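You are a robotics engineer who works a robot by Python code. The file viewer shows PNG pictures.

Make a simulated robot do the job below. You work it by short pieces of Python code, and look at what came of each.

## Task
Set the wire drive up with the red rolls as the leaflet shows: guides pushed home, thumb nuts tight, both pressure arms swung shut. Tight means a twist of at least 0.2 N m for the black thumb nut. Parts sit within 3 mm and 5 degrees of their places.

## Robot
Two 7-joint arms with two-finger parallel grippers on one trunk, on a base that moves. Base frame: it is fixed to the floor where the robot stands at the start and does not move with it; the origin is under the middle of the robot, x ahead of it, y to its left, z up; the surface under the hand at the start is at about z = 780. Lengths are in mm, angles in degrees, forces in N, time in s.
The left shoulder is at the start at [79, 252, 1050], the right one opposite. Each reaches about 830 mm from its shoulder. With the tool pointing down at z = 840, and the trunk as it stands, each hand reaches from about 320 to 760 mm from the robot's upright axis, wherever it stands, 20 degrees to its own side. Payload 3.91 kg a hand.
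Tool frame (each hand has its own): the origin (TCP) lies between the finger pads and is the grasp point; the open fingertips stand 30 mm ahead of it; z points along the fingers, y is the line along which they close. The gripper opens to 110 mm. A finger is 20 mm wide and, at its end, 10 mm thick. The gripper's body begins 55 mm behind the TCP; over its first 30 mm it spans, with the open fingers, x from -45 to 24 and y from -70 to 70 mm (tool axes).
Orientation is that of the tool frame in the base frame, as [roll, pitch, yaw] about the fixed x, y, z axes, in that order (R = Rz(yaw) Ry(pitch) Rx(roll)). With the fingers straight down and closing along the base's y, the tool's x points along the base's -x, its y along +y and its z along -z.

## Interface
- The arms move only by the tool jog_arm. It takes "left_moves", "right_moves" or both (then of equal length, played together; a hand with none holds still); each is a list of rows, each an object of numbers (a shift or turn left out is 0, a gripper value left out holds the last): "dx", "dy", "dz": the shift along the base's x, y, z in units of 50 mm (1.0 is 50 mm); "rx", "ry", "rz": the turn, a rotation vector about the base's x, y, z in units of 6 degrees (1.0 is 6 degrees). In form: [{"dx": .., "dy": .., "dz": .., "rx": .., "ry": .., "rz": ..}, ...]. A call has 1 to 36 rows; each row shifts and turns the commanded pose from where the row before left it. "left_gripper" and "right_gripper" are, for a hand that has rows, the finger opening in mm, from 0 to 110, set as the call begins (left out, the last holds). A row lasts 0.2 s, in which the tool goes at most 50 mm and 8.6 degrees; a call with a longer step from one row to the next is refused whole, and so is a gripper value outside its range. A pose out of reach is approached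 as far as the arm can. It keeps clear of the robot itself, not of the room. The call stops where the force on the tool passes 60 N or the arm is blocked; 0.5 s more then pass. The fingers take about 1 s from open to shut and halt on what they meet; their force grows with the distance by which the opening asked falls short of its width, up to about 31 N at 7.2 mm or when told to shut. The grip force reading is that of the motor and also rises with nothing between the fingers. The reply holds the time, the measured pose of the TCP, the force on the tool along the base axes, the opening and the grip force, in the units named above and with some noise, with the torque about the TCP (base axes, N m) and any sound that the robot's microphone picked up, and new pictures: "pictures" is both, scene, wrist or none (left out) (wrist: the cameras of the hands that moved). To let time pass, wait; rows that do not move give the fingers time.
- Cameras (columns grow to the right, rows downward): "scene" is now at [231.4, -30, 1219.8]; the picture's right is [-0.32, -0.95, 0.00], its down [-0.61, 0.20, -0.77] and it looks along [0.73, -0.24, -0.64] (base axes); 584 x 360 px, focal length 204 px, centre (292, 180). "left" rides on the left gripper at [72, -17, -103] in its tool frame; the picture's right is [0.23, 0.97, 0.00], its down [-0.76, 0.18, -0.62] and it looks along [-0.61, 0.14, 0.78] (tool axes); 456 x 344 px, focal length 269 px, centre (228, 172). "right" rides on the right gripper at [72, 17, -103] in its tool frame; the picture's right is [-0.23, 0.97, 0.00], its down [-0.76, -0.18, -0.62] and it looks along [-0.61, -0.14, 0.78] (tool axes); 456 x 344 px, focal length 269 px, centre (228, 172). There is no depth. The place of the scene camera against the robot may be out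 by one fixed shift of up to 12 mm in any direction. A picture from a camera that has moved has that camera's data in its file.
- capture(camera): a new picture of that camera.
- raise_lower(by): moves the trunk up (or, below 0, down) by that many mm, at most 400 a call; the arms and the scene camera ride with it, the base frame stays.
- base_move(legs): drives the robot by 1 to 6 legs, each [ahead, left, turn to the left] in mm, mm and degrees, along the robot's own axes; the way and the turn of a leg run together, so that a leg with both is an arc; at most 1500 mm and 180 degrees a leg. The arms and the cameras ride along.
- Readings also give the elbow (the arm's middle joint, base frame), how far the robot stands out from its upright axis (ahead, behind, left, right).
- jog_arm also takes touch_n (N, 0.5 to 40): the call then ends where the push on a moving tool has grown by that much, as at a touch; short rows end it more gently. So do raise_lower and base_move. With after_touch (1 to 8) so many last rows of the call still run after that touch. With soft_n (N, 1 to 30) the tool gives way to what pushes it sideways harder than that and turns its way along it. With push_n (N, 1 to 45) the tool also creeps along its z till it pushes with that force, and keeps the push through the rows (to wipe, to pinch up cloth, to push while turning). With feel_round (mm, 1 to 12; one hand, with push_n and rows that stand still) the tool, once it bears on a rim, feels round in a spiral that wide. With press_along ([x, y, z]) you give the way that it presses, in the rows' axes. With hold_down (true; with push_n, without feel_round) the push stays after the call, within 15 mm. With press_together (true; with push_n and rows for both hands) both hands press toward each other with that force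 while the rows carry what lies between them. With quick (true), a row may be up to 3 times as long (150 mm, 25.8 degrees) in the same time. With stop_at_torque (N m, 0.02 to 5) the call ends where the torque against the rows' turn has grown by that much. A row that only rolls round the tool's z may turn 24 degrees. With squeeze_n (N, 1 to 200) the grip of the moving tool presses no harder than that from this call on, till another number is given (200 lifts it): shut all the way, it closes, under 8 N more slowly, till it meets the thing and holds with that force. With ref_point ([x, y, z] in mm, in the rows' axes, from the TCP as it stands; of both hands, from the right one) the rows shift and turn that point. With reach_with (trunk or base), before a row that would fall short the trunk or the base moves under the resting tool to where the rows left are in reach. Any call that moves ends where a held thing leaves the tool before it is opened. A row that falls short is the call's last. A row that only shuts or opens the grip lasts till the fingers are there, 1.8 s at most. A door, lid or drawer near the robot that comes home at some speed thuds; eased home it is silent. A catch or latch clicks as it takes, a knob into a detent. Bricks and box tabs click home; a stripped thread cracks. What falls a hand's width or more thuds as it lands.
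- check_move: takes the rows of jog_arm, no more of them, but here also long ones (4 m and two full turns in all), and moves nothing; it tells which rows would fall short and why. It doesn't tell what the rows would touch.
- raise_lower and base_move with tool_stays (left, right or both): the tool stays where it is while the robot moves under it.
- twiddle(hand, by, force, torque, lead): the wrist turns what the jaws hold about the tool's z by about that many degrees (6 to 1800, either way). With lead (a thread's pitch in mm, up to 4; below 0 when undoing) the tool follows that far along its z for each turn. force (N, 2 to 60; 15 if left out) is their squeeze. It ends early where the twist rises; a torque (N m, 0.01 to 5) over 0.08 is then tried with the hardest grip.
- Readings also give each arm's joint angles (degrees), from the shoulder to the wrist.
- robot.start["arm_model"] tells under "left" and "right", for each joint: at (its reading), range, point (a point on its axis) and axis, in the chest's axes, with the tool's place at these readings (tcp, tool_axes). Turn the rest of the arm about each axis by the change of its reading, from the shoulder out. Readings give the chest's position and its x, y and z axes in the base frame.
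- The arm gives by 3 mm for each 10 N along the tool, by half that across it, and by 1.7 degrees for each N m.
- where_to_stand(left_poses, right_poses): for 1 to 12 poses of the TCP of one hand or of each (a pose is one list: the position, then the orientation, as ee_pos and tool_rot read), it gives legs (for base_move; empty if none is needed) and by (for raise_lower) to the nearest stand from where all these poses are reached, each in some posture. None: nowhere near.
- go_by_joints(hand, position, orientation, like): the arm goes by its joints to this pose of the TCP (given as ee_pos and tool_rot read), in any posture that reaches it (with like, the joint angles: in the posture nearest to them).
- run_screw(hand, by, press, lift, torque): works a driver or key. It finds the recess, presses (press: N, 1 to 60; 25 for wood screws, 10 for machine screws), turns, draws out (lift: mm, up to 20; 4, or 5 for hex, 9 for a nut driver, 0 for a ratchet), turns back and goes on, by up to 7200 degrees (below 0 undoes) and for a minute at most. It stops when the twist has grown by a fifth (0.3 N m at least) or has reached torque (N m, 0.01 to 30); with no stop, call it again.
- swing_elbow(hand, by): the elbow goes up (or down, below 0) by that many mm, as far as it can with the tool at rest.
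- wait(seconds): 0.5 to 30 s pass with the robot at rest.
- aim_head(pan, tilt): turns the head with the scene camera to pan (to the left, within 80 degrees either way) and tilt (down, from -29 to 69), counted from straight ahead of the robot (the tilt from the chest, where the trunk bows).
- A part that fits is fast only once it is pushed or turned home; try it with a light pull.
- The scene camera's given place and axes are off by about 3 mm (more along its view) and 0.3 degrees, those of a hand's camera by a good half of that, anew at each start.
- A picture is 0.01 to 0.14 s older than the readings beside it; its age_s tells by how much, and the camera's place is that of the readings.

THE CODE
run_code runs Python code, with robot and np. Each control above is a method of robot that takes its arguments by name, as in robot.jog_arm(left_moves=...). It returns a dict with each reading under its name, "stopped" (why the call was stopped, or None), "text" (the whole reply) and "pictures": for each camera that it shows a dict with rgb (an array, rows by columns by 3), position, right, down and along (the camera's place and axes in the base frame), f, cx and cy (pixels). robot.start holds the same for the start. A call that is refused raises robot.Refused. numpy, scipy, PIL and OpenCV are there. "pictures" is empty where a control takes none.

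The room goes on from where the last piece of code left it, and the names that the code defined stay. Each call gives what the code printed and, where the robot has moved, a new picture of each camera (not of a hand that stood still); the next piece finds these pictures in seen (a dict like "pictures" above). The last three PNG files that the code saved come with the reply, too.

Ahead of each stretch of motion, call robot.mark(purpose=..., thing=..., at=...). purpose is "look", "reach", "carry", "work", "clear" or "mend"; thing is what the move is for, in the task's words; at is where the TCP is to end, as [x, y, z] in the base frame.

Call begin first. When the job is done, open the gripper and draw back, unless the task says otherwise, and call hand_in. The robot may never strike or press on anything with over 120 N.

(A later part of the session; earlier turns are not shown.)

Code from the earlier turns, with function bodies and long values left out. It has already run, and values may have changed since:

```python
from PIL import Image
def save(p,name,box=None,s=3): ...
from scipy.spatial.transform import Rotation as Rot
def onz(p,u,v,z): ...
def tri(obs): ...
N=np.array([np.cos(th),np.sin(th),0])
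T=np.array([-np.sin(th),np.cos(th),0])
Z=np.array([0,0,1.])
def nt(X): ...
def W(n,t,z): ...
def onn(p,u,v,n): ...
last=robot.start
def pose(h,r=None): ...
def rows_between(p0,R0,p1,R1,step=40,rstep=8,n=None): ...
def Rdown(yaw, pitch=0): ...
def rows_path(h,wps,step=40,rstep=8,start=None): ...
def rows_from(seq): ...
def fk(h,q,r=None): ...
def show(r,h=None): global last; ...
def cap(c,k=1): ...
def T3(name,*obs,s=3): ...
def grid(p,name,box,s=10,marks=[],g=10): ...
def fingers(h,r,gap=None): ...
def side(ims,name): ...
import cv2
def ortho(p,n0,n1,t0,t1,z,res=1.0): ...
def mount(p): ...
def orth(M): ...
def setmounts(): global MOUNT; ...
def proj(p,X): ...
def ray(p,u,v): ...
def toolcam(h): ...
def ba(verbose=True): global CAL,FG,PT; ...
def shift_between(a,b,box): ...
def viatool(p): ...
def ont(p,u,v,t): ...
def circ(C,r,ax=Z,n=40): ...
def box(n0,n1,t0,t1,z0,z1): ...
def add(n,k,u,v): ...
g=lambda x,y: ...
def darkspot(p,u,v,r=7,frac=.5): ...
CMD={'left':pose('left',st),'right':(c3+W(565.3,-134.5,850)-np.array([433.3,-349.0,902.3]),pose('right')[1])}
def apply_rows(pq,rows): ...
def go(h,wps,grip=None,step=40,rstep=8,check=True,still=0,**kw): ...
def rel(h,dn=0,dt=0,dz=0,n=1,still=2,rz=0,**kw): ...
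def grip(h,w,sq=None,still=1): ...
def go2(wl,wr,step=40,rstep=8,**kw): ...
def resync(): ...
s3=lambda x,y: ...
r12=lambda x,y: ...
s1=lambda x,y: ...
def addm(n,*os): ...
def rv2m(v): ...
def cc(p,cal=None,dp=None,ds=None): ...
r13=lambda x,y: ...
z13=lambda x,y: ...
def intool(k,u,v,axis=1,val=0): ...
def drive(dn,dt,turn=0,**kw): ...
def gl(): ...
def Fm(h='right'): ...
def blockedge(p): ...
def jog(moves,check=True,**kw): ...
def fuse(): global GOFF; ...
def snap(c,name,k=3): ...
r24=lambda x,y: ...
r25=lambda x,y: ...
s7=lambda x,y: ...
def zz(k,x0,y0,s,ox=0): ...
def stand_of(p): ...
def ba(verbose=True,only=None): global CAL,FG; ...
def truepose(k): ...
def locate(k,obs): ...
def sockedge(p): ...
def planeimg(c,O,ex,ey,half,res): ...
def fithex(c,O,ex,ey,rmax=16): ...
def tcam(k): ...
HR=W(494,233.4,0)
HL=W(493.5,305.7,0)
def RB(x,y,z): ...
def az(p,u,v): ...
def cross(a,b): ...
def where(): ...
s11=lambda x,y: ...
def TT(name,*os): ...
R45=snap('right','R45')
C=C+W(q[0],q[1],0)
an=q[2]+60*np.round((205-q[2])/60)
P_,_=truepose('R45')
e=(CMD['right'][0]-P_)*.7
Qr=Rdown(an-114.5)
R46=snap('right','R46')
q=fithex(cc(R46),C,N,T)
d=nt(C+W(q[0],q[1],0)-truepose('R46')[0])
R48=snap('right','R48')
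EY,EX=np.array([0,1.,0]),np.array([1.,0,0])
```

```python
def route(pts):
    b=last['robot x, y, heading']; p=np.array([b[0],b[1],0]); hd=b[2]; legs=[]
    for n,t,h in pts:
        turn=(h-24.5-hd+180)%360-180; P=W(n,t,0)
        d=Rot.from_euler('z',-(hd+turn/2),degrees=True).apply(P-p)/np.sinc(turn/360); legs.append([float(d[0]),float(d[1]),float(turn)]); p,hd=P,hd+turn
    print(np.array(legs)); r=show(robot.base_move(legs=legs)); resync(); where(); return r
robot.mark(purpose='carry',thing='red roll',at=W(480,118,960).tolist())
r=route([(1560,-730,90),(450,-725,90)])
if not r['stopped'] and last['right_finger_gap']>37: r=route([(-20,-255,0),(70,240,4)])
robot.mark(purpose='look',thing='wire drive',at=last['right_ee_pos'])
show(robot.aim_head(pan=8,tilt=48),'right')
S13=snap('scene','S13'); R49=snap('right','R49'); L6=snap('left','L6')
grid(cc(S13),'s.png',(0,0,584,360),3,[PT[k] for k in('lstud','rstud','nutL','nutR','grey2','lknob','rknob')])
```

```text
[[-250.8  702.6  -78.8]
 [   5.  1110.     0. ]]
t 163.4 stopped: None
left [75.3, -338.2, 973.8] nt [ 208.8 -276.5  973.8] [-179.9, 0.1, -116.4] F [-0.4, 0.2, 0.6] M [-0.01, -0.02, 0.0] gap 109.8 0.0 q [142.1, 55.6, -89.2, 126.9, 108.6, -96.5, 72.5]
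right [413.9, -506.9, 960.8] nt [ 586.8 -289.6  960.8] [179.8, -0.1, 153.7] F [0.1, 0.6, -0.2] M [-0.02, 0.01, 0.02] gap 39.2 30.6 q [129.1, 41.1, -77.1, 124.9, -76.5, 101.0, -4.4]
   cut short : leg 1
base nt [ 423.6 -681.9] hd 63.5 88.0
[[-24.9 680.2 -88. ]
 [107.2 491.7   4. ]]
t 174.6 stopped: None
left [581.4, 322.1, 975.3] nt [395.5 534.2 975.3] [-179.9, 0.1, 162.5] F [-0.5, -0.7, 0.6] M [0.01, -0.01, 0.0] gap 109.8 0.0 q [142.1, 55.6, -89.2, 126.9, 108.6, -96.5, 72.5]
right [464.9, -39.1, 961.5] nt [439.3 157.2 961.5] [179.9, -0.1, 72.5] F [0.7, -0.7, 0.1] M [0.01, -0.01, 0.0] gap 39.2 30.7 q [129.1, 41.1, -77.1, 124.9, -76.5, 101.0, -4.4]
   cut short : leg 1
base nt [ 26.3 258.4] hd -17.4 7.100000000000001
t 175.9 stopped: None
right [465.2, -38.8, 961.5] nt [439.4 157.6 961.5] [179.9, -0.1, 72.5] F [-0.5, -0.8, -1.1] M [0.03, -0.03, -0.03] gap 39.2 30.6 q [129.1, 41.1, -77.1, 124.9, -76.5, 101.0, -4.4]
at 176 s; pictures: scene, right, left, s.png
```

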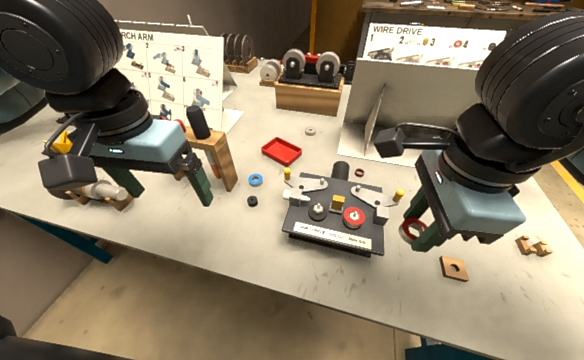

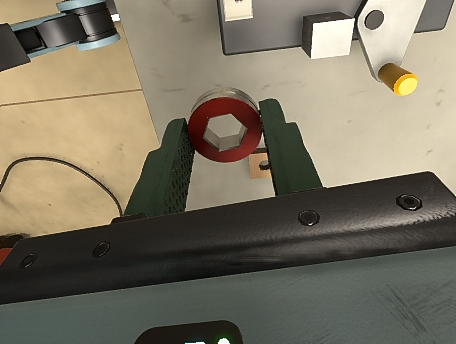

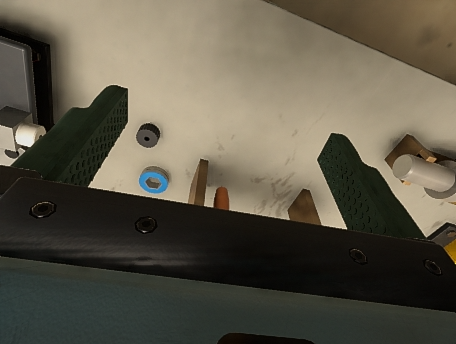

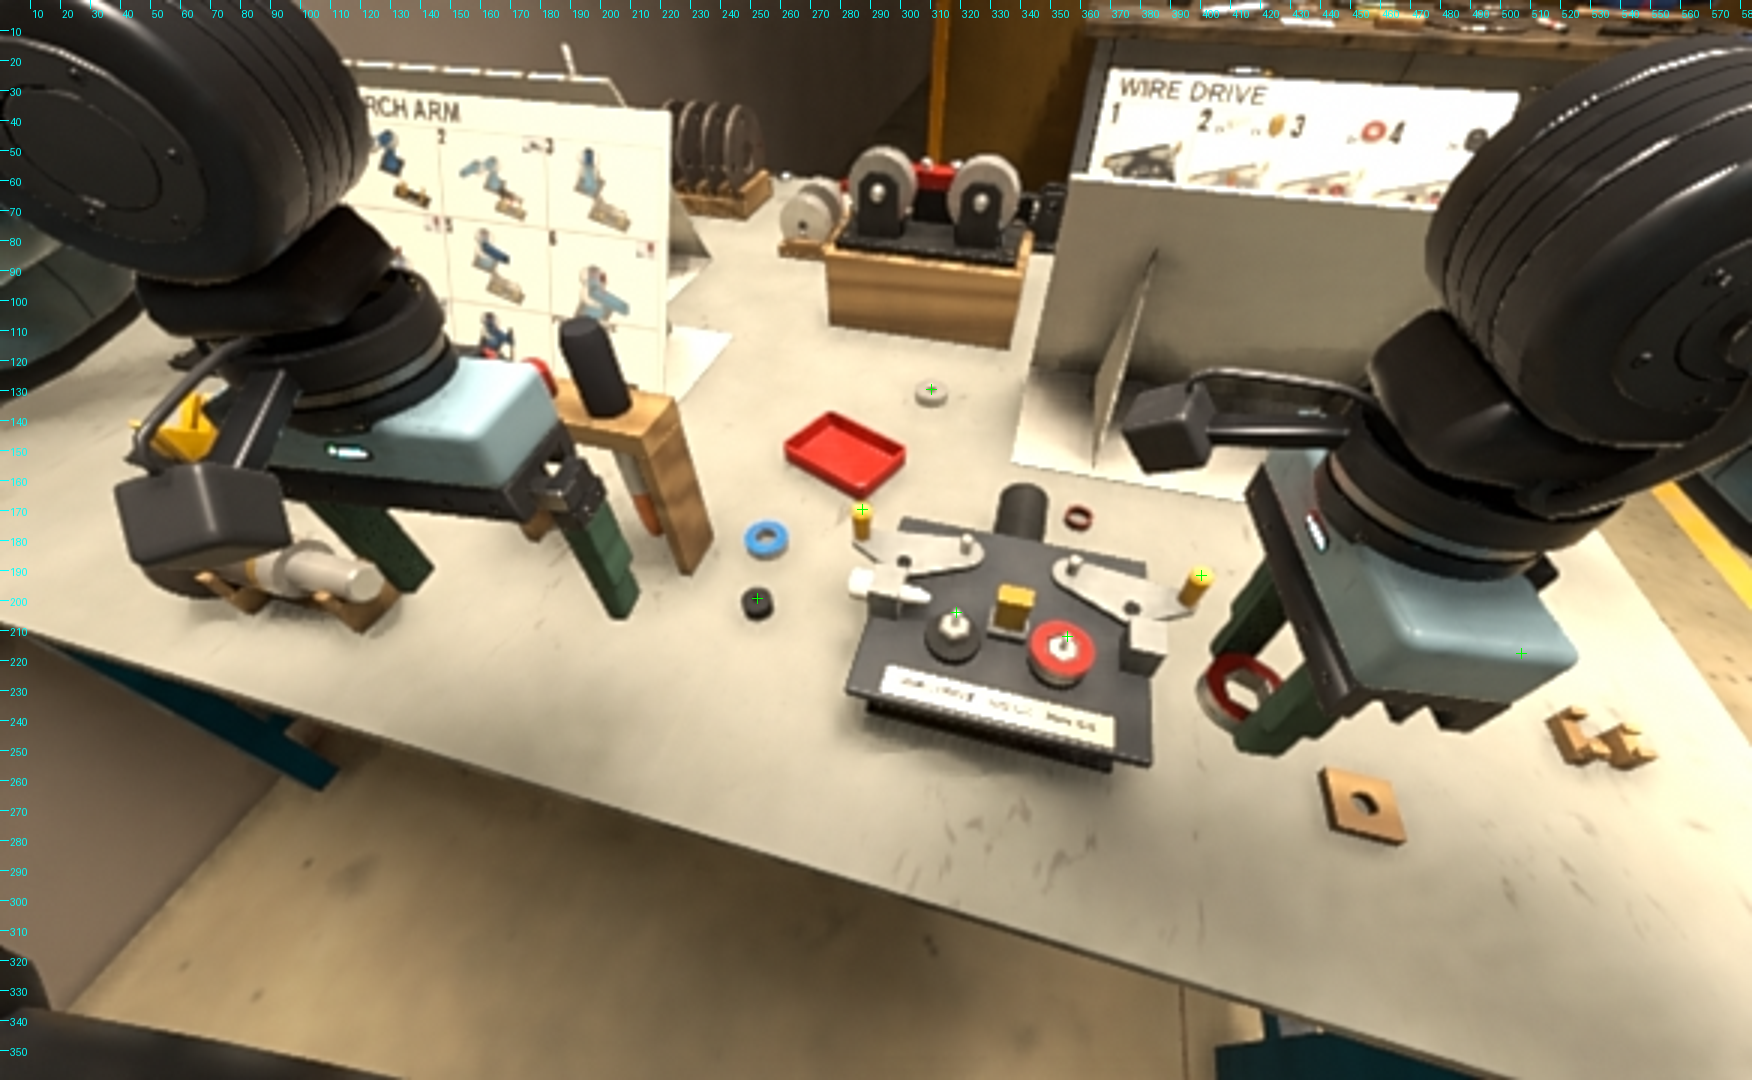

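```python
q=fithex(tcam('R49'),np.array([0,0,20.]),EY,EX); print(q)
Q=Rdown(-114.4-q[2])
robot.mark(purpose='carry',thing='red roll',at=(HL+Z*884).tolist())
go('right',[(W(485,280,938),Q),(W(493.5,303,926),Q),(W(493.5,305.6,915),Q),(W(493.5,305.6,905),Q)],step=32,still=2)
DR=('lstud','rstud','lpin','rpin','lblk_FI','lblk_BI','lblk_FO','lpiv','rpiv','plFL')
R50=snap('right','R50'); grid(cc(R50),'r.png',(120,0,440,215),6,[PT[k] for k in DR])
```

```text
[-0.   0.5  0.5 10.8]
t 177.9 stopped: None
right [578.0, 74.7, 904.9] nt [495.  307.7 904.9] [-180.0, 0.3, 65.1] F [-0.1, 0.8, 0.0] M [0.01, 0.04, -0.06] gap 39.2 30.5 q [125.1, 15.0, -85.2, 98.4, -87.1, 95.3, 1.0]
   left_mean force : [0.17, -0.26, 0.36]
   right_mean force : [0.02, 0.39, -1.33]
   right joints allow a turn about the tool's z of : [170.0, -170.0]
  cmd nt [493.5 305.6 905. ]
at 178 s; pictures: scene, right, r.png
```

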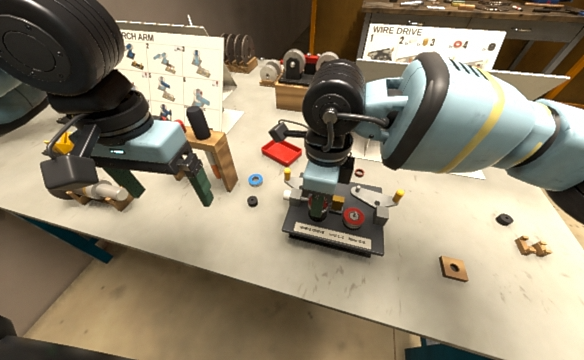

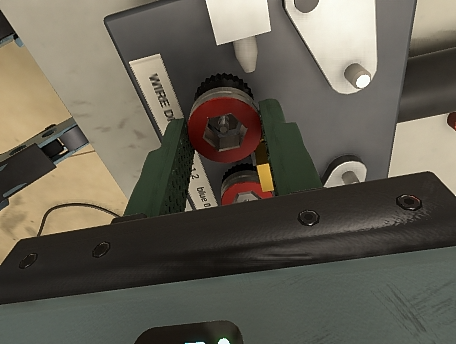

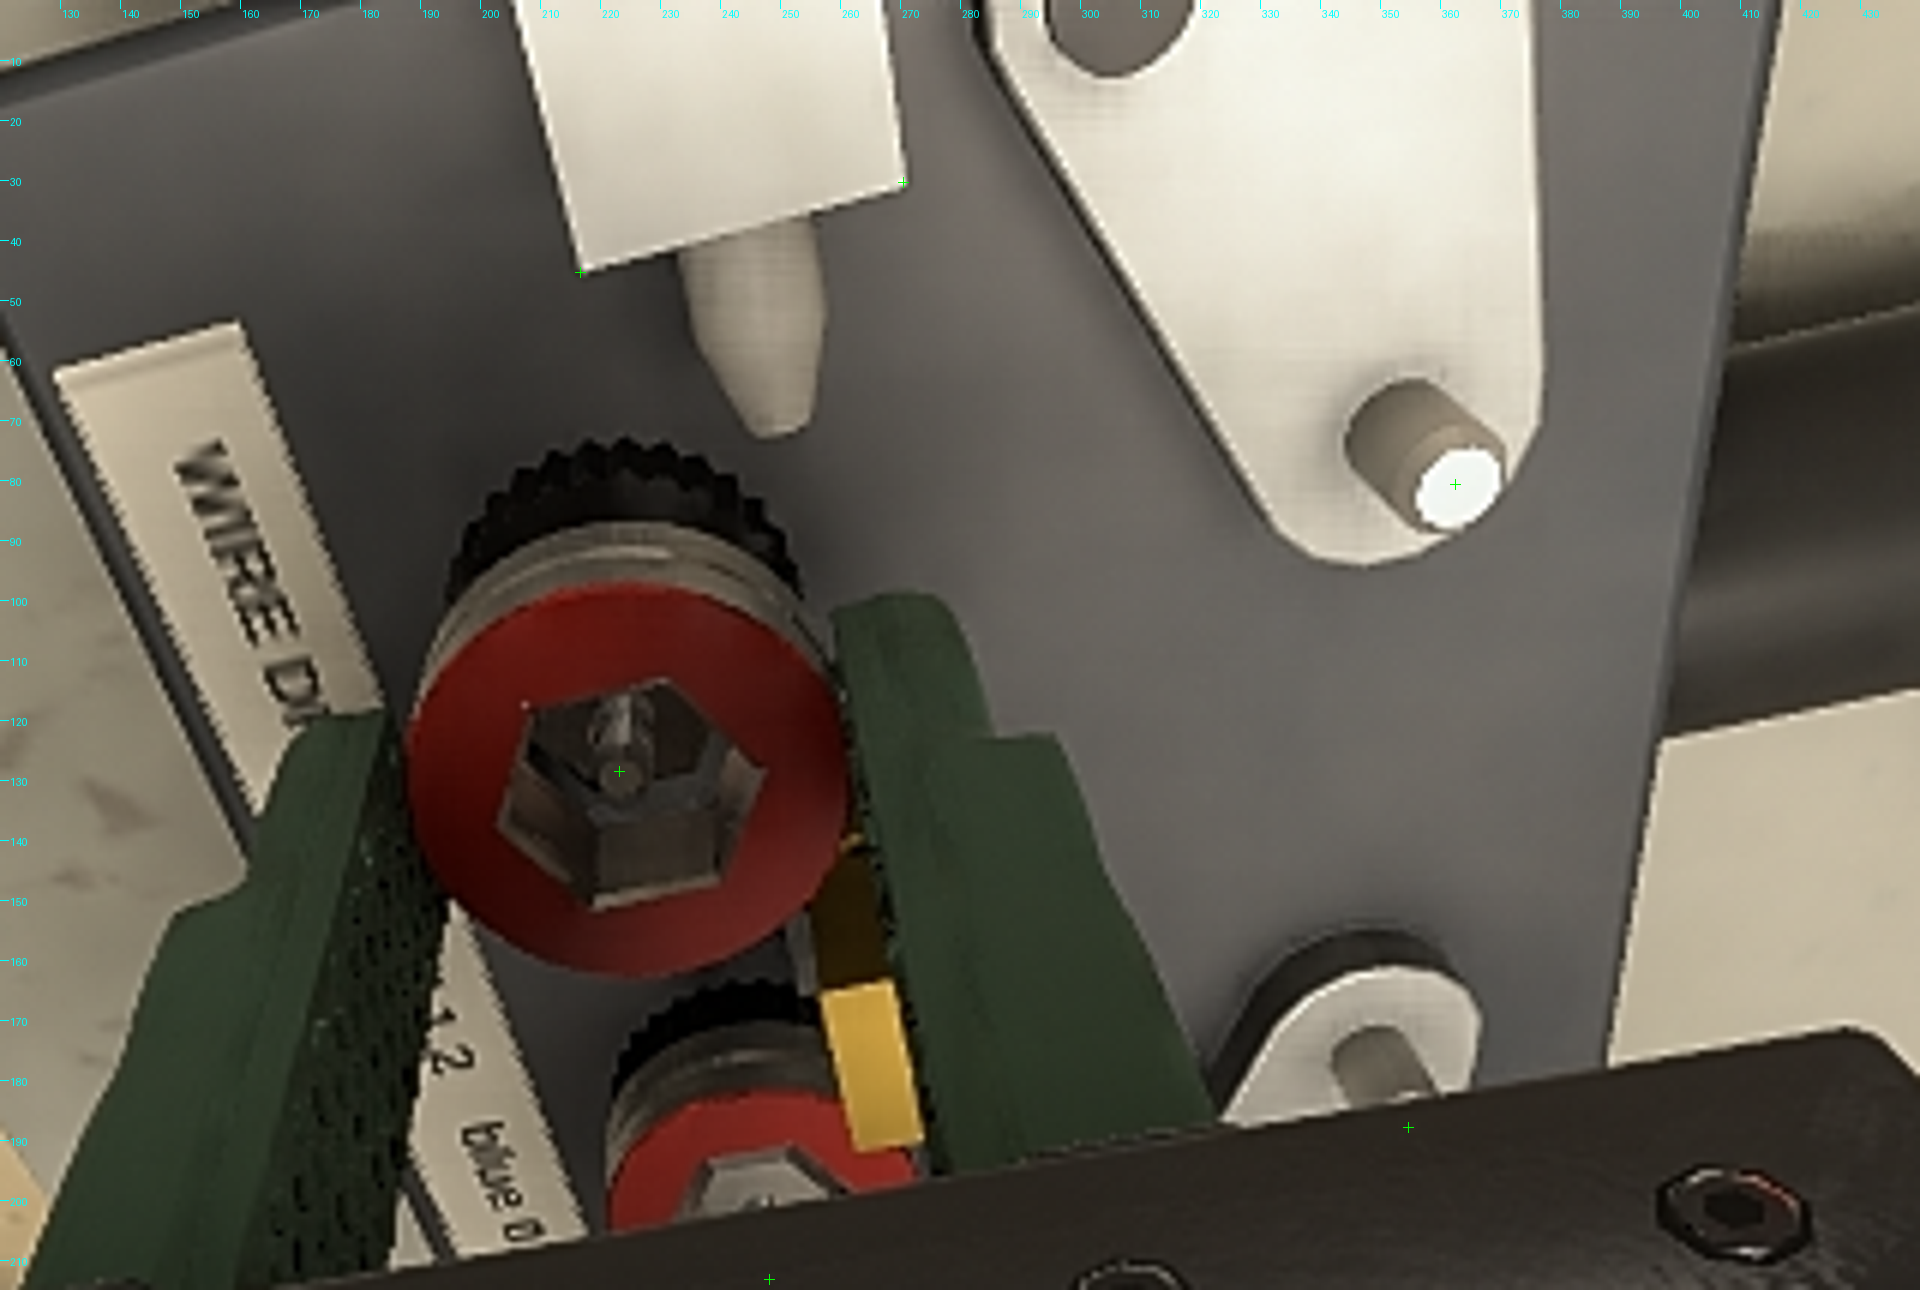

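```python
a=zz('R50',120,0,6)
P_,Q_=locate('R50',dict(lstud=a(621,779),lpin=a(1459,489),lblk_FI=a(583,274),lblk_BI=a(907,187)))
d=nt(PT['lstud']-(P_+Q_.apply([q[1],q[0],34]))); print(d)
robot.mark(purpose='work',thing='red roll',at=(HL+Z*884).tolist())
rel('right',d[0]*.8,d[1]*.8,-4,1,1)
R51=snap('right','R51')
def track(k,k0,names,r=9):
    # follow known points from picture k0 into picture k
    c0,c1=cc(k0),cc(k); out={}
    for n in names:
        u,v=proj(c1,PT[n]); u0,v0=proj(c0,PT[n])
        if min(v,v0)<6 or max(u,u0)>450 or min(u,u0)<6: continue
        A,_,_=planeimg(c0,PT[n],N,T,r*.6,.15); Bm,_,_=planeimg(c1,PT[n],N,T,r*.6+4.5,.15)
        m=cv2.matchTemplate(Bm,A,cv2.TM_CCOEFF_NORMED); y,x=np.unravel_index(m.argmax(),m.shape)
        if m.max()>.75: out[n]=(k,*proj(c1,PT[n]+N*(x-(m.shape[1]-1)/2)*.15+T*(y-(m.shape[0]-1)/2)*.15))
    print(list(out)); return locate(k,out)
P_,Q_=track('R51','R50',['lpin','lblk_FI','lblk_BI'])
d=nt(PT['lstud']-(P_+Q_.apply([q[1],q[0],34]))); print(d)
if np.hypot(*d[:2])>.4: rel('right',d[0]*.8,d[1]*.8,-1.5,1,0)
r=rel('right',0,0,-20,8,2,touch_n=8); Fm()
R52=snap('right','R52'); grid(cc(R52),'r.png',(120,0,440,215),5,[PT[k] for k in DR])
```

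```text
true [494.9 307.3 904.3] [180.    0.3  65.1] res [ 0.  -0.4  0.1 -0.1 -0.1  0.5 -0.  -0.1]
[-1.3 -1.9  5.7]
t 178.5 stopped: None
right [576.2, 72.4, 901.6] nt [494.3 304.8 901.6] [-180.0, 0.3, 65.0] F [0.2, 0.3, -1.5] M [-0.06, -0.01, 0.02] gap 39.2 30.9 q [124.8, 15.4, -85.4, 99.0, -87.4, 95.0, 1.2]
   right joints allow a turn about the tool's z of : [170.0, -170.0]
  cmd nt [492.5 304.1 901. ]
['lpin', 'lblk_FI', 'lblk_BI']
true [494.1 304.9 901.3] [-180.     0.3   65. ] res [ 0.  -0.2 -0.   0.1 -0.   0.1]
[-0.5  0.5  8.8]
t 179.0 stopped: None
right [575.6, 72.4, 899.4] nt [493.7 304.6 899.4] [-180.0, 0.3, 65.1] F [-0.1, -0.5, -1.1] M [0.01, 0.0, -0.02] gap 39.2 31.0 q [124.6, 15.4, -85.5, 99.0, -87.6, 94.9, 1.2]
   right joints allow a turn about the tool's z of : [170.0, -170.0]
  cmd nt [492.  304.5 899.5]
t 181.2 stopped: stopped in row 8 (right hand): the force on the tool changed by as much as was asked; the commanded pose now lies on the row's line, as far along as the tool got
right [575.8, 72.0, 884.6] nt [494.1 304.3 884.6] [-180.0, 0.2, 65.1] F [0.5, 0.0, 0.2] M [0.01, 0.05, 0.0] gap 39.2 31.0 q [123.3, 15.5, -86.4, 99.4, -89.1, 93.8, 1.3]
   right joints allow a turn about the tool's z of : [170.0, -170.0]
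   stopped in row 8 (right hand) : the force on the tool changed by as much as was asked; the commanded pose now lies on the row's line, as far along as the tool got
  cmd nt [492.  304.5 884.6]
F nt [0.5 0.2 0.2] M nt [-0.01, 0.05, 0.0]
at 181 s; pictures: scene, right, r.png
```

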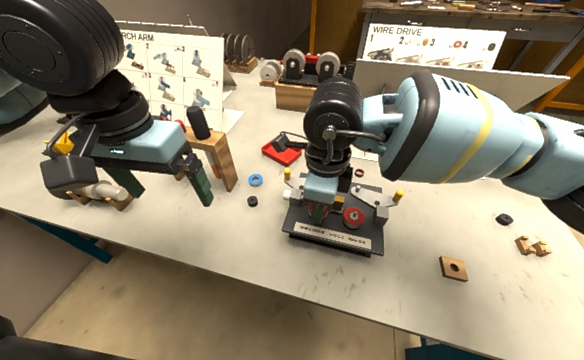

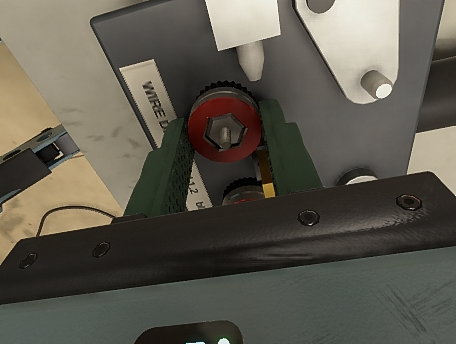

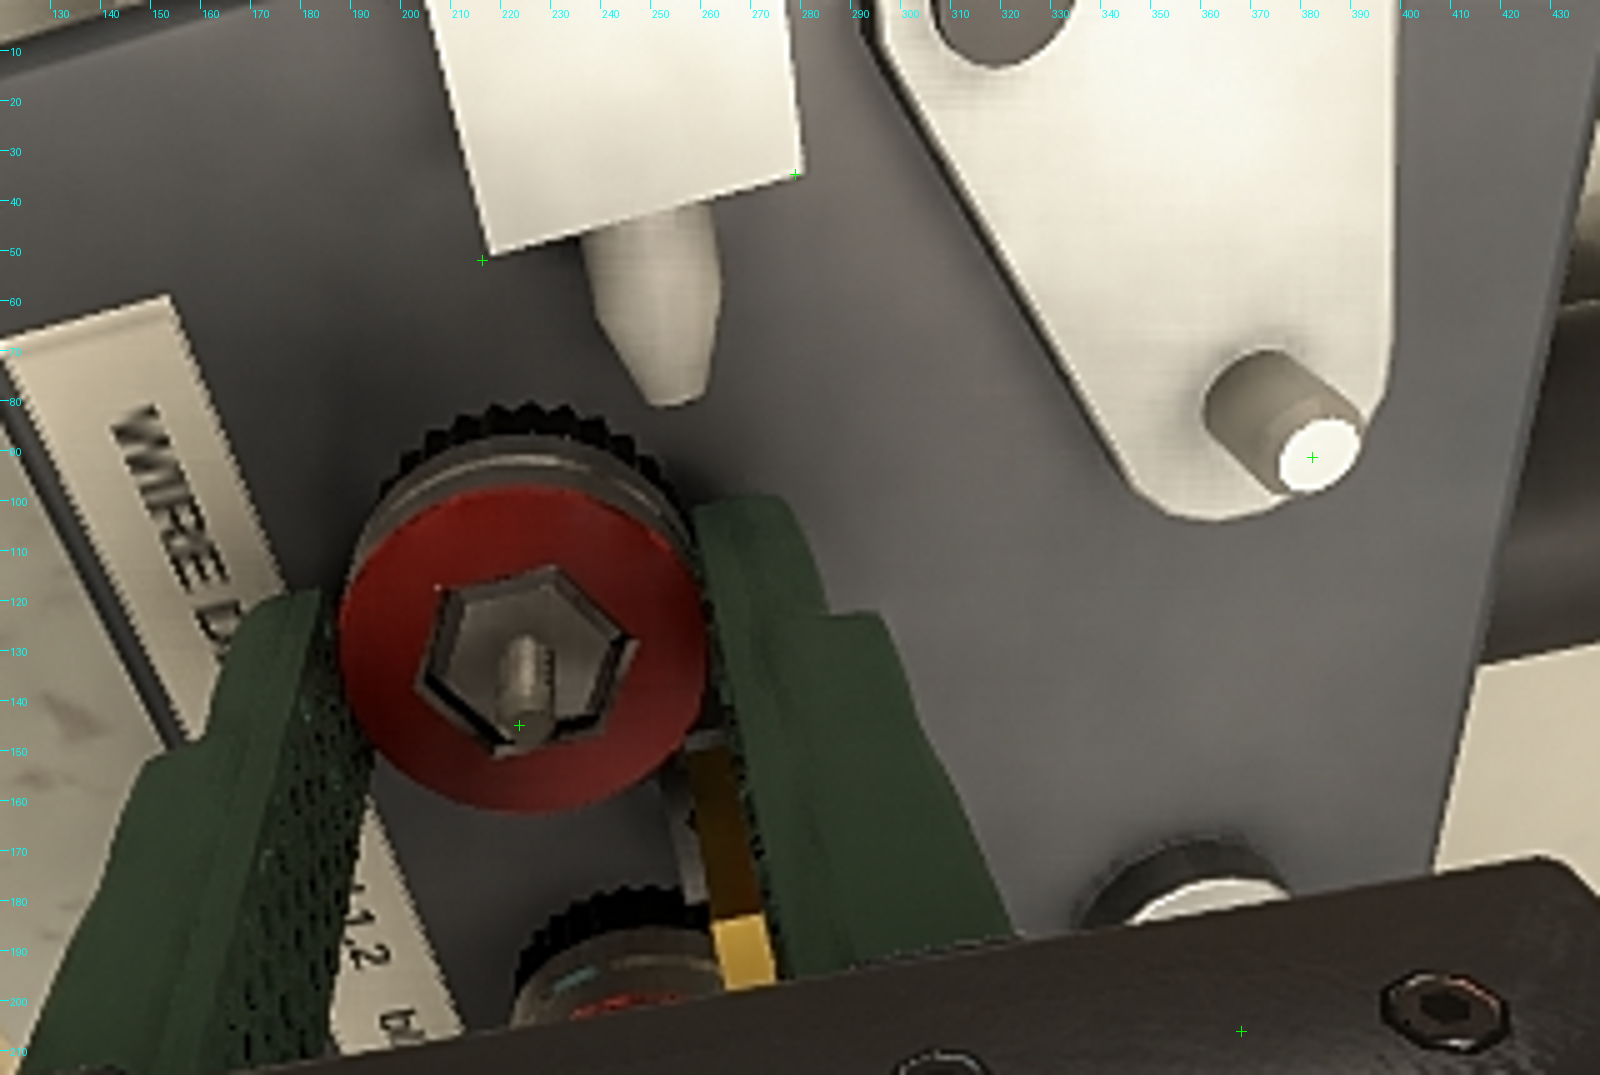

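```python
robot.mark(purpose='clear',thing='red roll',at=W(493,305,925).tolist())
grip('right',48)
p_=CMD['right'][0]; NR=np.array([*PT['nutR'][:2],796]); Qn=Rdown(25-114.5)
go('right',[(p_+Z*18,Q),(p_+Z*42,Q)],step=24)
R53=snap('right','R53')
robot.mark(purpose='reach',thing='black thumb nut',at=(NR+Z*19).tolist())
go('right',[(W(520,220,935),Rdown(-108)),(W(600,-50,915),Rdown(-93)),(NR+W(-4,10,90),Qn),(NR+Z*55,Qn)],grip=44,step=38,still=1)
R54=snap('right','R54'); save(R53,'a.png',(100,0,400,215),4); grid(cc(R54),'r.png',(100,0,400,215),4,[PT['nutR'],circ(NR,14)])
```

```text
t 181.8 stopped: None
right [575.7, 72.9, 884.0] nt [493.6 305.1 884. ] [-180.0, 0.2, 65.1] F [0.7, 0.8, -0.3] M [0.05, 0.01, 0.01] gap 48.5 0.1 q [123.3, 15.6, -86.4, 99.7, -89.1, 93.8, 1.5]
   left_mean force : [0.08, 0.34, 0.05]
   right_mean force : [0.34, -0.06, -0.04]
   right joints allow a turn about the tool's z of : [170.0, -170.0]
  cmd nt [492.  304.5 884.6]
t 182.6 stopped: None
right [573.5, 71.7, 928.7] nt [492.1 303.1 928.7] [-180.0, 0.2, 65.1] F [-0.2, 0.8, 0.2] M [-0.03, 0.01, 0.01] gap 48.5 0.0 q [126.9, 15.4, -83.1, 98.8, -84.9, 97.5, 1.3]
   right joints allow a turn about the tool's z of : [170.0, -170.0]
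  cmd nt [492.  304.5 926.6]
t 185.9 stopped: None
right [523.8, -373.8, 847.9] nt [ 631.7 -122.9  847.9] [179.7, 0.1, 90.5] F [0.4, -0.1, -0.2] M [0.0, -0.01, 0.0] gap 44.3 0.0 q [115.8, 62.9, -82.2, 84.1, -93.4, 91.0, -87.1]
   right joints allow a turn about the tool's z of : [260.0, -80.0]
  cmd nt [ 630.4 -124.9  851. ]
at 186 s; pictures: scene, right, a.png, r.png
```

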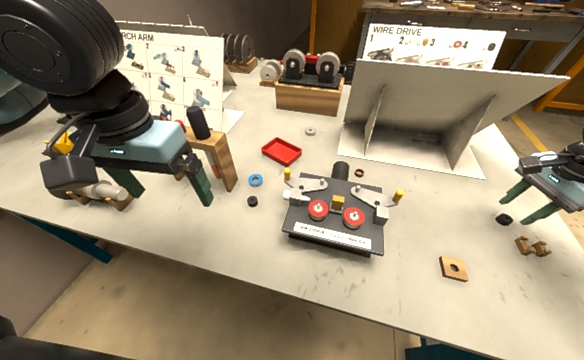

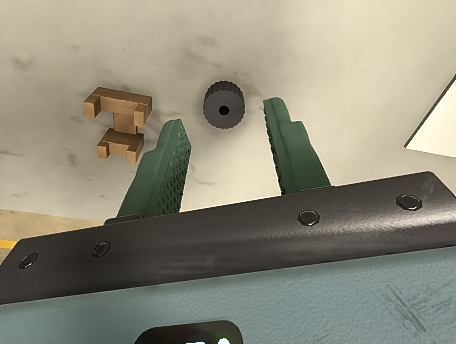

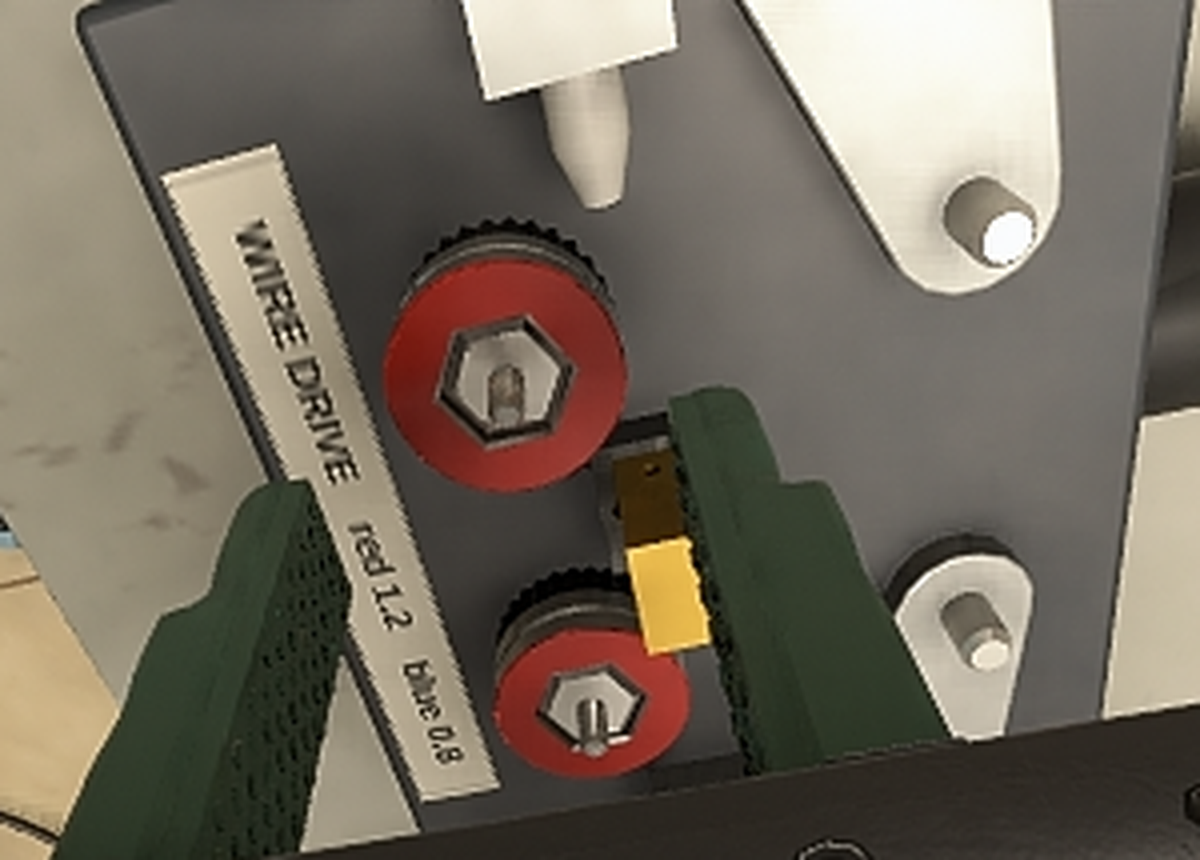

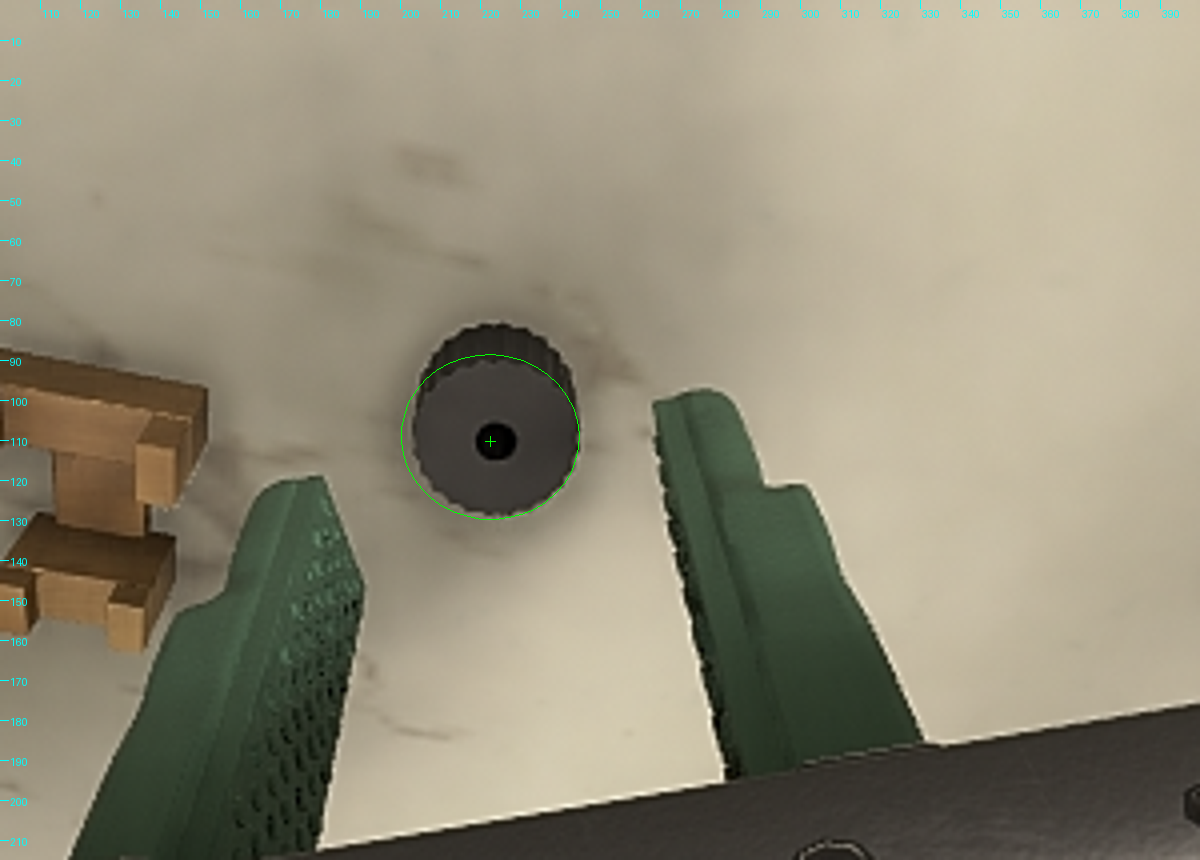

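```python
def holein(k,z,guess=None,r=9):
    t=tcam(k); u,v=proj(t,guess if guess is not None else [0,0,z]); u,v=darkspot(t,u,v,r+2); u,v=darkspot(t,u,v,r)
    return intool(k,u,v,2,z)
def toolvec(h,v): return nt(CMD[h][1].apply([v[0],v[1],0]))
x=holein('R54',truepose('R54')[0][2]-796); d=toolvec('right',x); print(x,d)
rel('right',d[0],d[1],-18,2,0)
r=rel('right',0,0,-16,3,1,touch_n=6)
R55=snap('right','R55'); z=truepose('R55')[0][2]-796; x=holein('R55',z); print(x); save(R55,'r.png',(140,60,320,215),4)
```

```text
[-1.2 -1.2 51.7] [-0.6 -1.6 -0. ]
t 186.7 stopped: None
right [521.9, -374.3, 831.2] nt [ 630.1 -124.2  831.2] [179.7, 0.1, 90.5] F [0.8, 0.2, -0.6] M [0.03, 0.0, 0.01] gap 44.3 0.1 q [114.1, 63.0, -82.5, 84.2, -94.0, 89.0, -87.1]
   right joints allow a turn about the tool's z of : [260.0, -80.0]
  cmd nt [ 629.8 -126.5  833. ]
t 187.7 stopped: None
right [521.8, -374.9, 816.1] nt [ 630.3 -124.8  816.1] [179.7, 0.1, 90.4] F [-0.3, -0.5, 0.3] M [0.0, 0.02, -0.01] gap 44.3 0.0 q [114.4, 62.8, -85.4, 83.6, -93.6, 86.4, -87.3]
   right joints allow a turn about the tool's z of : [260.0, -80.0]
  cmd nt [ 629.8 -126.5  817. ]
[ 0.  -0.3 20.2]
at 188 s; pictures: scene, right, r.png
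```

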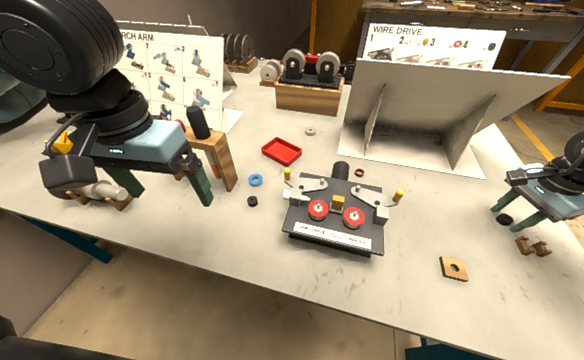

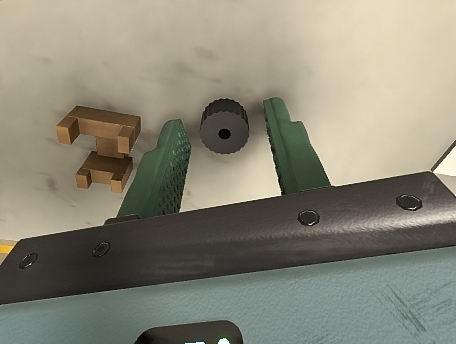

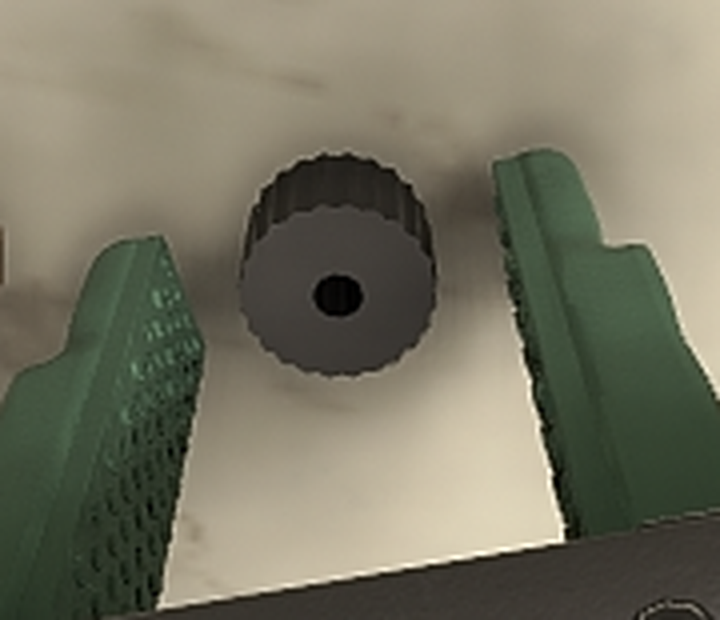

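```python
grip('right',0); Fm()
if 23<last['right_finger_gap']<28:
    p_=CMD['right'][0]; Qs=Rdown(5)
    robot.mark(purpose='carry',thing='black thumb nut',at=(HR+Z*912).tolist())
    go('right',[(p_+Z*35,Qn),(W(600,-50,905),Rdown(-70)),(W(530,140,945),Rdown(-20)),(HR+Z*938,Qs)],step=36,still=2)
R56=snap('right','R56'); grid(cc(R56),'r.png',(60,0,400,215),5,[PT[k] for k in DR+('sock_FL','sock_FR')]); print(holein('R56',20.2))
```

```text
t 188.5 stopped: None
right [521.9, -375.3, 816.2] nt [ 630.5 -125.1  816.2] [179.7, 0.1, 90.5] F [0.7, -0.2, -0.3] M [-0.01, -0.03, 0.01] gap 23.1 31.4 q [114.4, 62.9, -85.3, 83.5, -93.7, 86.4, -87.4]
   left_mean force : [0.13, -0.14, 0.14]
   right_mean force : [-0.02, -0.34, -0.29]
   right joints allow a turn about the tool's z of : [260.0, -80.0]
  cmd nt [ 629.8 -126.5  817. ]
F nt [ 0.1 -0.3 -0.3] M nt [0.0, -0.03, 0.01]
t 192.3 stopped: None
right [548.8, 9.6, 938.2] nt [495.4 236.3 938.2] [-179.9, -0.3, -174.9] F [-0.4, -0.1, 0.0] M [-0.02, -0.03, -0.01] gap 23.1 31.2 q [126.0, 26.6, -80.4, 107.1, -83.9, 99.8, -121.3]
   left_mean force : [0.57, 0.03, -0.08]
   right_mean force : [0.11, 0.48, -0.69]
   right joints allow a turn about the tool's z of : [310.0, -50.0]
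  cmd nt [494.  233.4 938. ]
[ 0.7  0.  20.2]
at 192 s; pictures: scene, right, r.png
```

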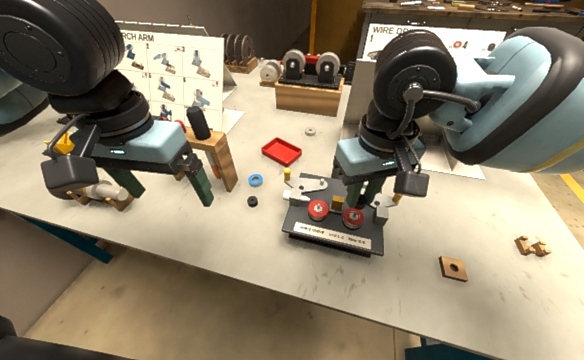

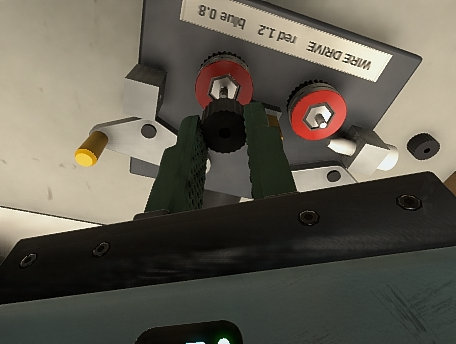

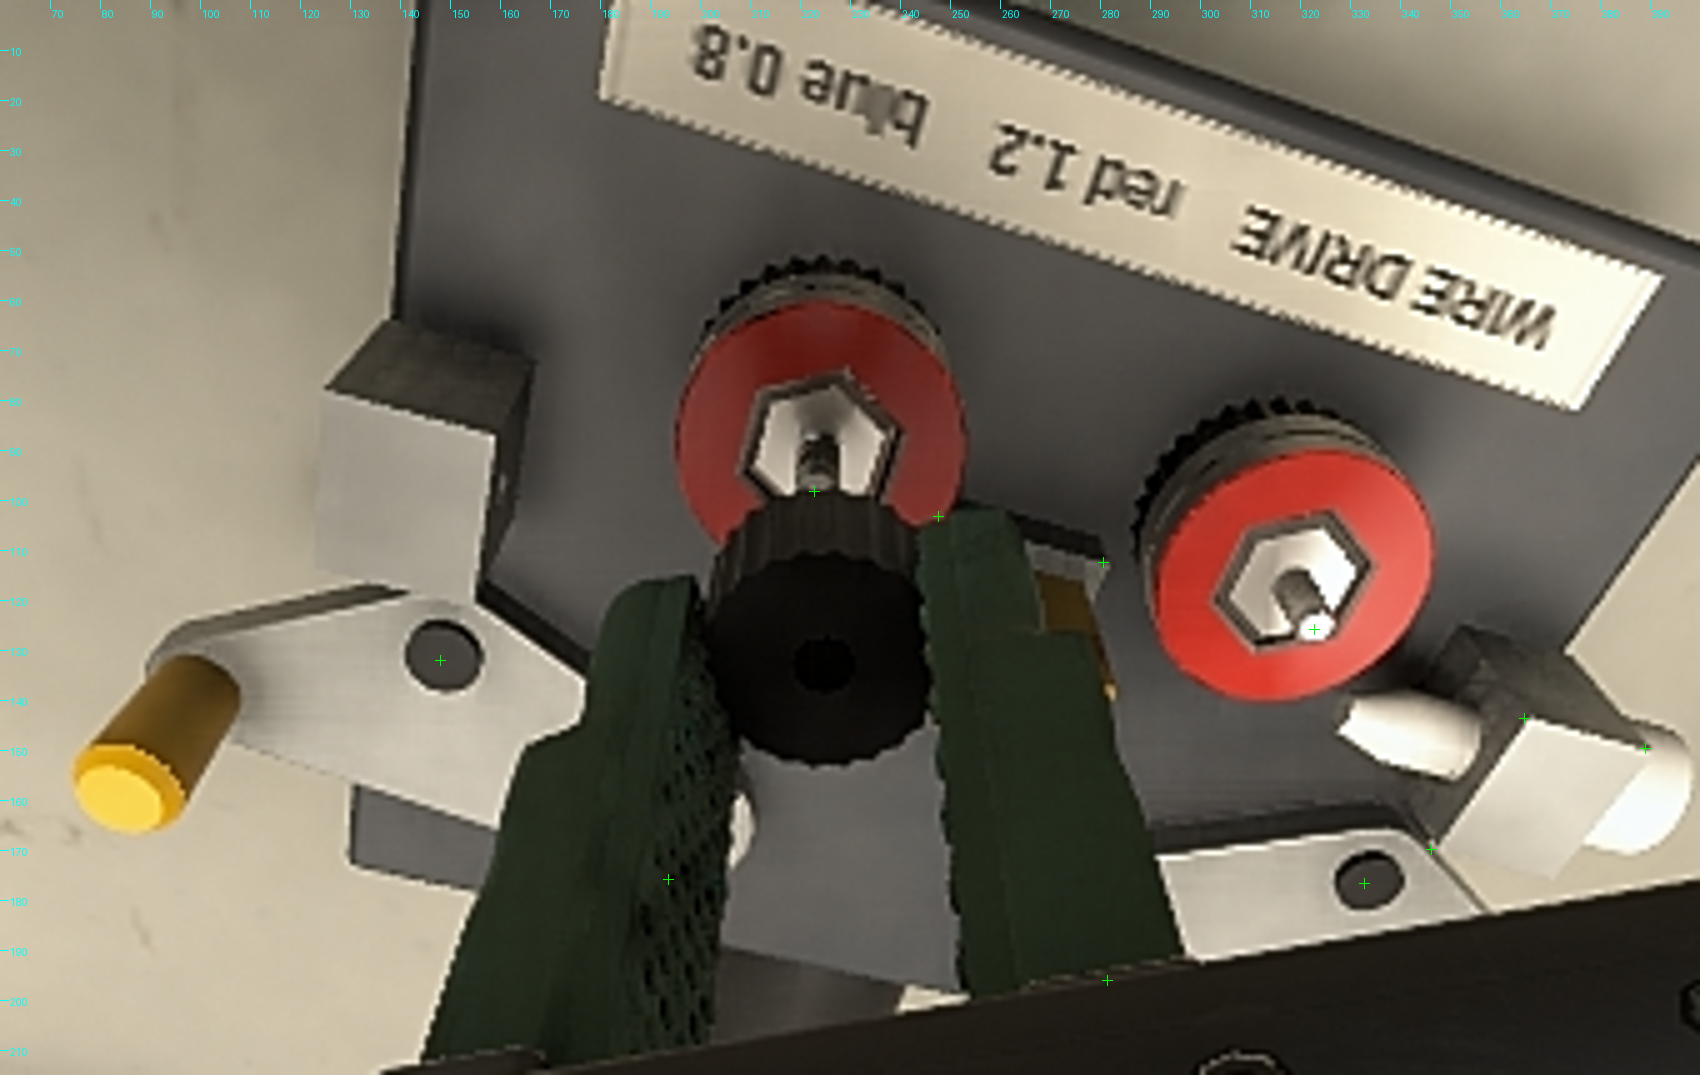

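```python
a=zz('R56',60,0,5)
for n,o in dict(lstud=a(1316,627),rpiv=a(444,658),lpiv=a(1369,883),lblk_FI=a(1529,717),lblk_FO=a(1650,748),lblk_BI=a(1436,848),sock_FL=a(1108,562),rknob=a(121,799)).items(): add(n,*o)
add('nutL','R56',*darkspot(R56,426.5,150.5,5))
for k,n,H in [('R56','rollL',HL),('R53','rollL',HL),('R53','rollR',HR),('R40','rollR',HR)]:
    c=cc(k); q=fithex(c,H+Z*864.3,N,T); add(n,k,*proj(c,H+W(q[0],q[1],864.3)))
add('rollR',*a(821,445))
ba(['rollL','rollR','lstud','rstud','rknob','lknob','lpiv','rpiv','lpin','rpin','nutL','grey2'])
P_,Q_=truepose('R56'); x=holein('R56',20.2); print(x,holein('R55',20.2))
d=nt(PT['rstud']-(P_+Q_.apply([x[0],x[1],36]))); print(d)
im=R56['rgb'][95:160,195:255]; Image.fromarray(np.clip(im*6,0,255).astype(np.uint8)).resize((600,650),Image.BICUBIC).save('a.png')
```

```text
left [-1.4, 0.17, 1.28, 0.21, 0.01, -0.17, 0.01, -0.09]
right [1.22, 1.46, -0.73, 0.04, 0.05, 0.19, -0.12, 0.3]
scene [-0.01, -0.43, -1.82, 0.28, -0.2, -0.22, 0.14, 0.06]
shift [-2.56, -4.22, 3.81]
fingers [-0.5  1.  -0. ] cost 98.2
plFL [439.3 367.5 838.5] +- [0.4 0.3 0.7] 6 L0[-0.9, 0.0]
lpin [572.4 310.5 865.5] +- [0.2 0.3 0.7] 11
rpin [572.8 229.2 864.8] +- [0.3 0.5 0.8] 9
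lpiv [547.9 353.4 852.1] +- [0.3 0.3 0.7] 6
lstud [493.6 305.6 876.2] +- [0.2 0.3 0.6] 10
rstud [494.  233.3 875.9] +- [0.3 0.4 0.7] 7 R12[-0.1, 0.8]
nutL [522.5 473.2 795.7] +- [0.5 0.5 0.9] 6
lknob [566.8 392.5 880.4] +- [0.4 0.4 0.9] 4
rknob [566.9 147.  881.2] +- [1.  1.  1.5] 4
rpiv [548.5 185.4 852.2] +- [0.3 0.5 0.7] 7
grey2 [865.1 394.6 793.5] +- [2.  1.  1.9] 4
lblk_FOb [500.5 368.7 840.3] +- [0.4 0.4 0.9] 3 L0[0.8, 0.1]
rollL [493.4 306.1 863.5] +- [0.4 0.4 0.9] 2
rollR [493.8 233.4 861.8] +- [0.3 0.4 0.9] 3
[ 0.7  0.  20.2] [ 0.1 -0.3 20.2]
[ -1.4  -1.8 -26.3]
at 192 s; pictures: a.png
```

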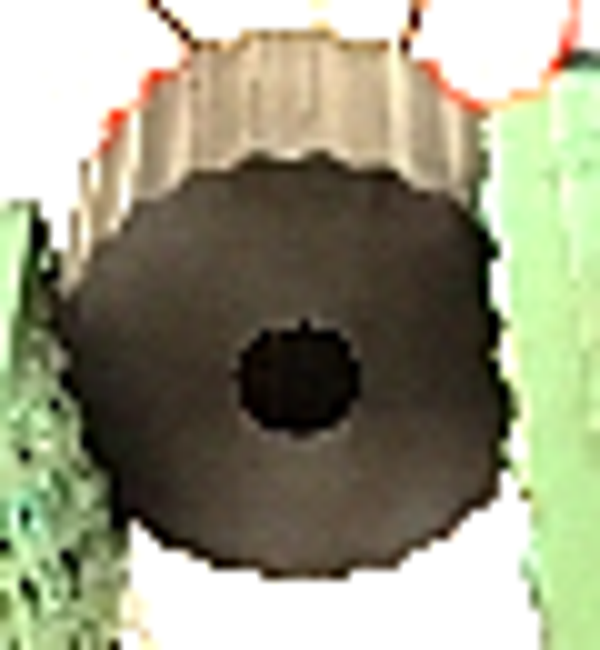

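```python
rel('right',d[0],d[1],-23,3,2)
R57=snap('right','R57')
P_,Q_=track('R57','R56',['lstud','rpiv','lblk_FI','lblk_FO','rknob'],7)
d=nt(PT['rstud']-(P_+Q_.apply([x[0],x[1],36]))); print(d)
grid(cc(R57),'r.png',(60,0,440,215),5,[PT[k] for k in DR+('sock_FL','sock_FR','rknob')])
```

```text
t 193.3 stopped: None
right [544.6, 5.8, 913.6] nt [493.2 231.1 913.6] [-179.9, -0.3, -175.0] F [-0.4, 0.6, -0.9] M [0.02, 0.0, 0.02] gap 23.1 30.9 q [123.7, 27.6, -81.7, 108.9, -86.4, 98.2, -121.0]
   left_mean force : [-0.01, -0.54, -0.16]
   right_mean force : [-0.61, -0.14, -0.23]
   right joints allow a turn about the tool's z of : [290.0, -50.0]
  cmd nt [492.6 231.6 915. ]
['lstud', 'rpiv', 'lblk_FI', 'rknob']
true [493.8 231.7 914.5] [-179.9   -0.3 -175. ] res [ 0.1 -0.  -0.  -0.1 -0.1 -0.   0.1  0.2]
[ 0.9  2.1 -2.6]
at 193 s; pictures: scene, right, r.png
```

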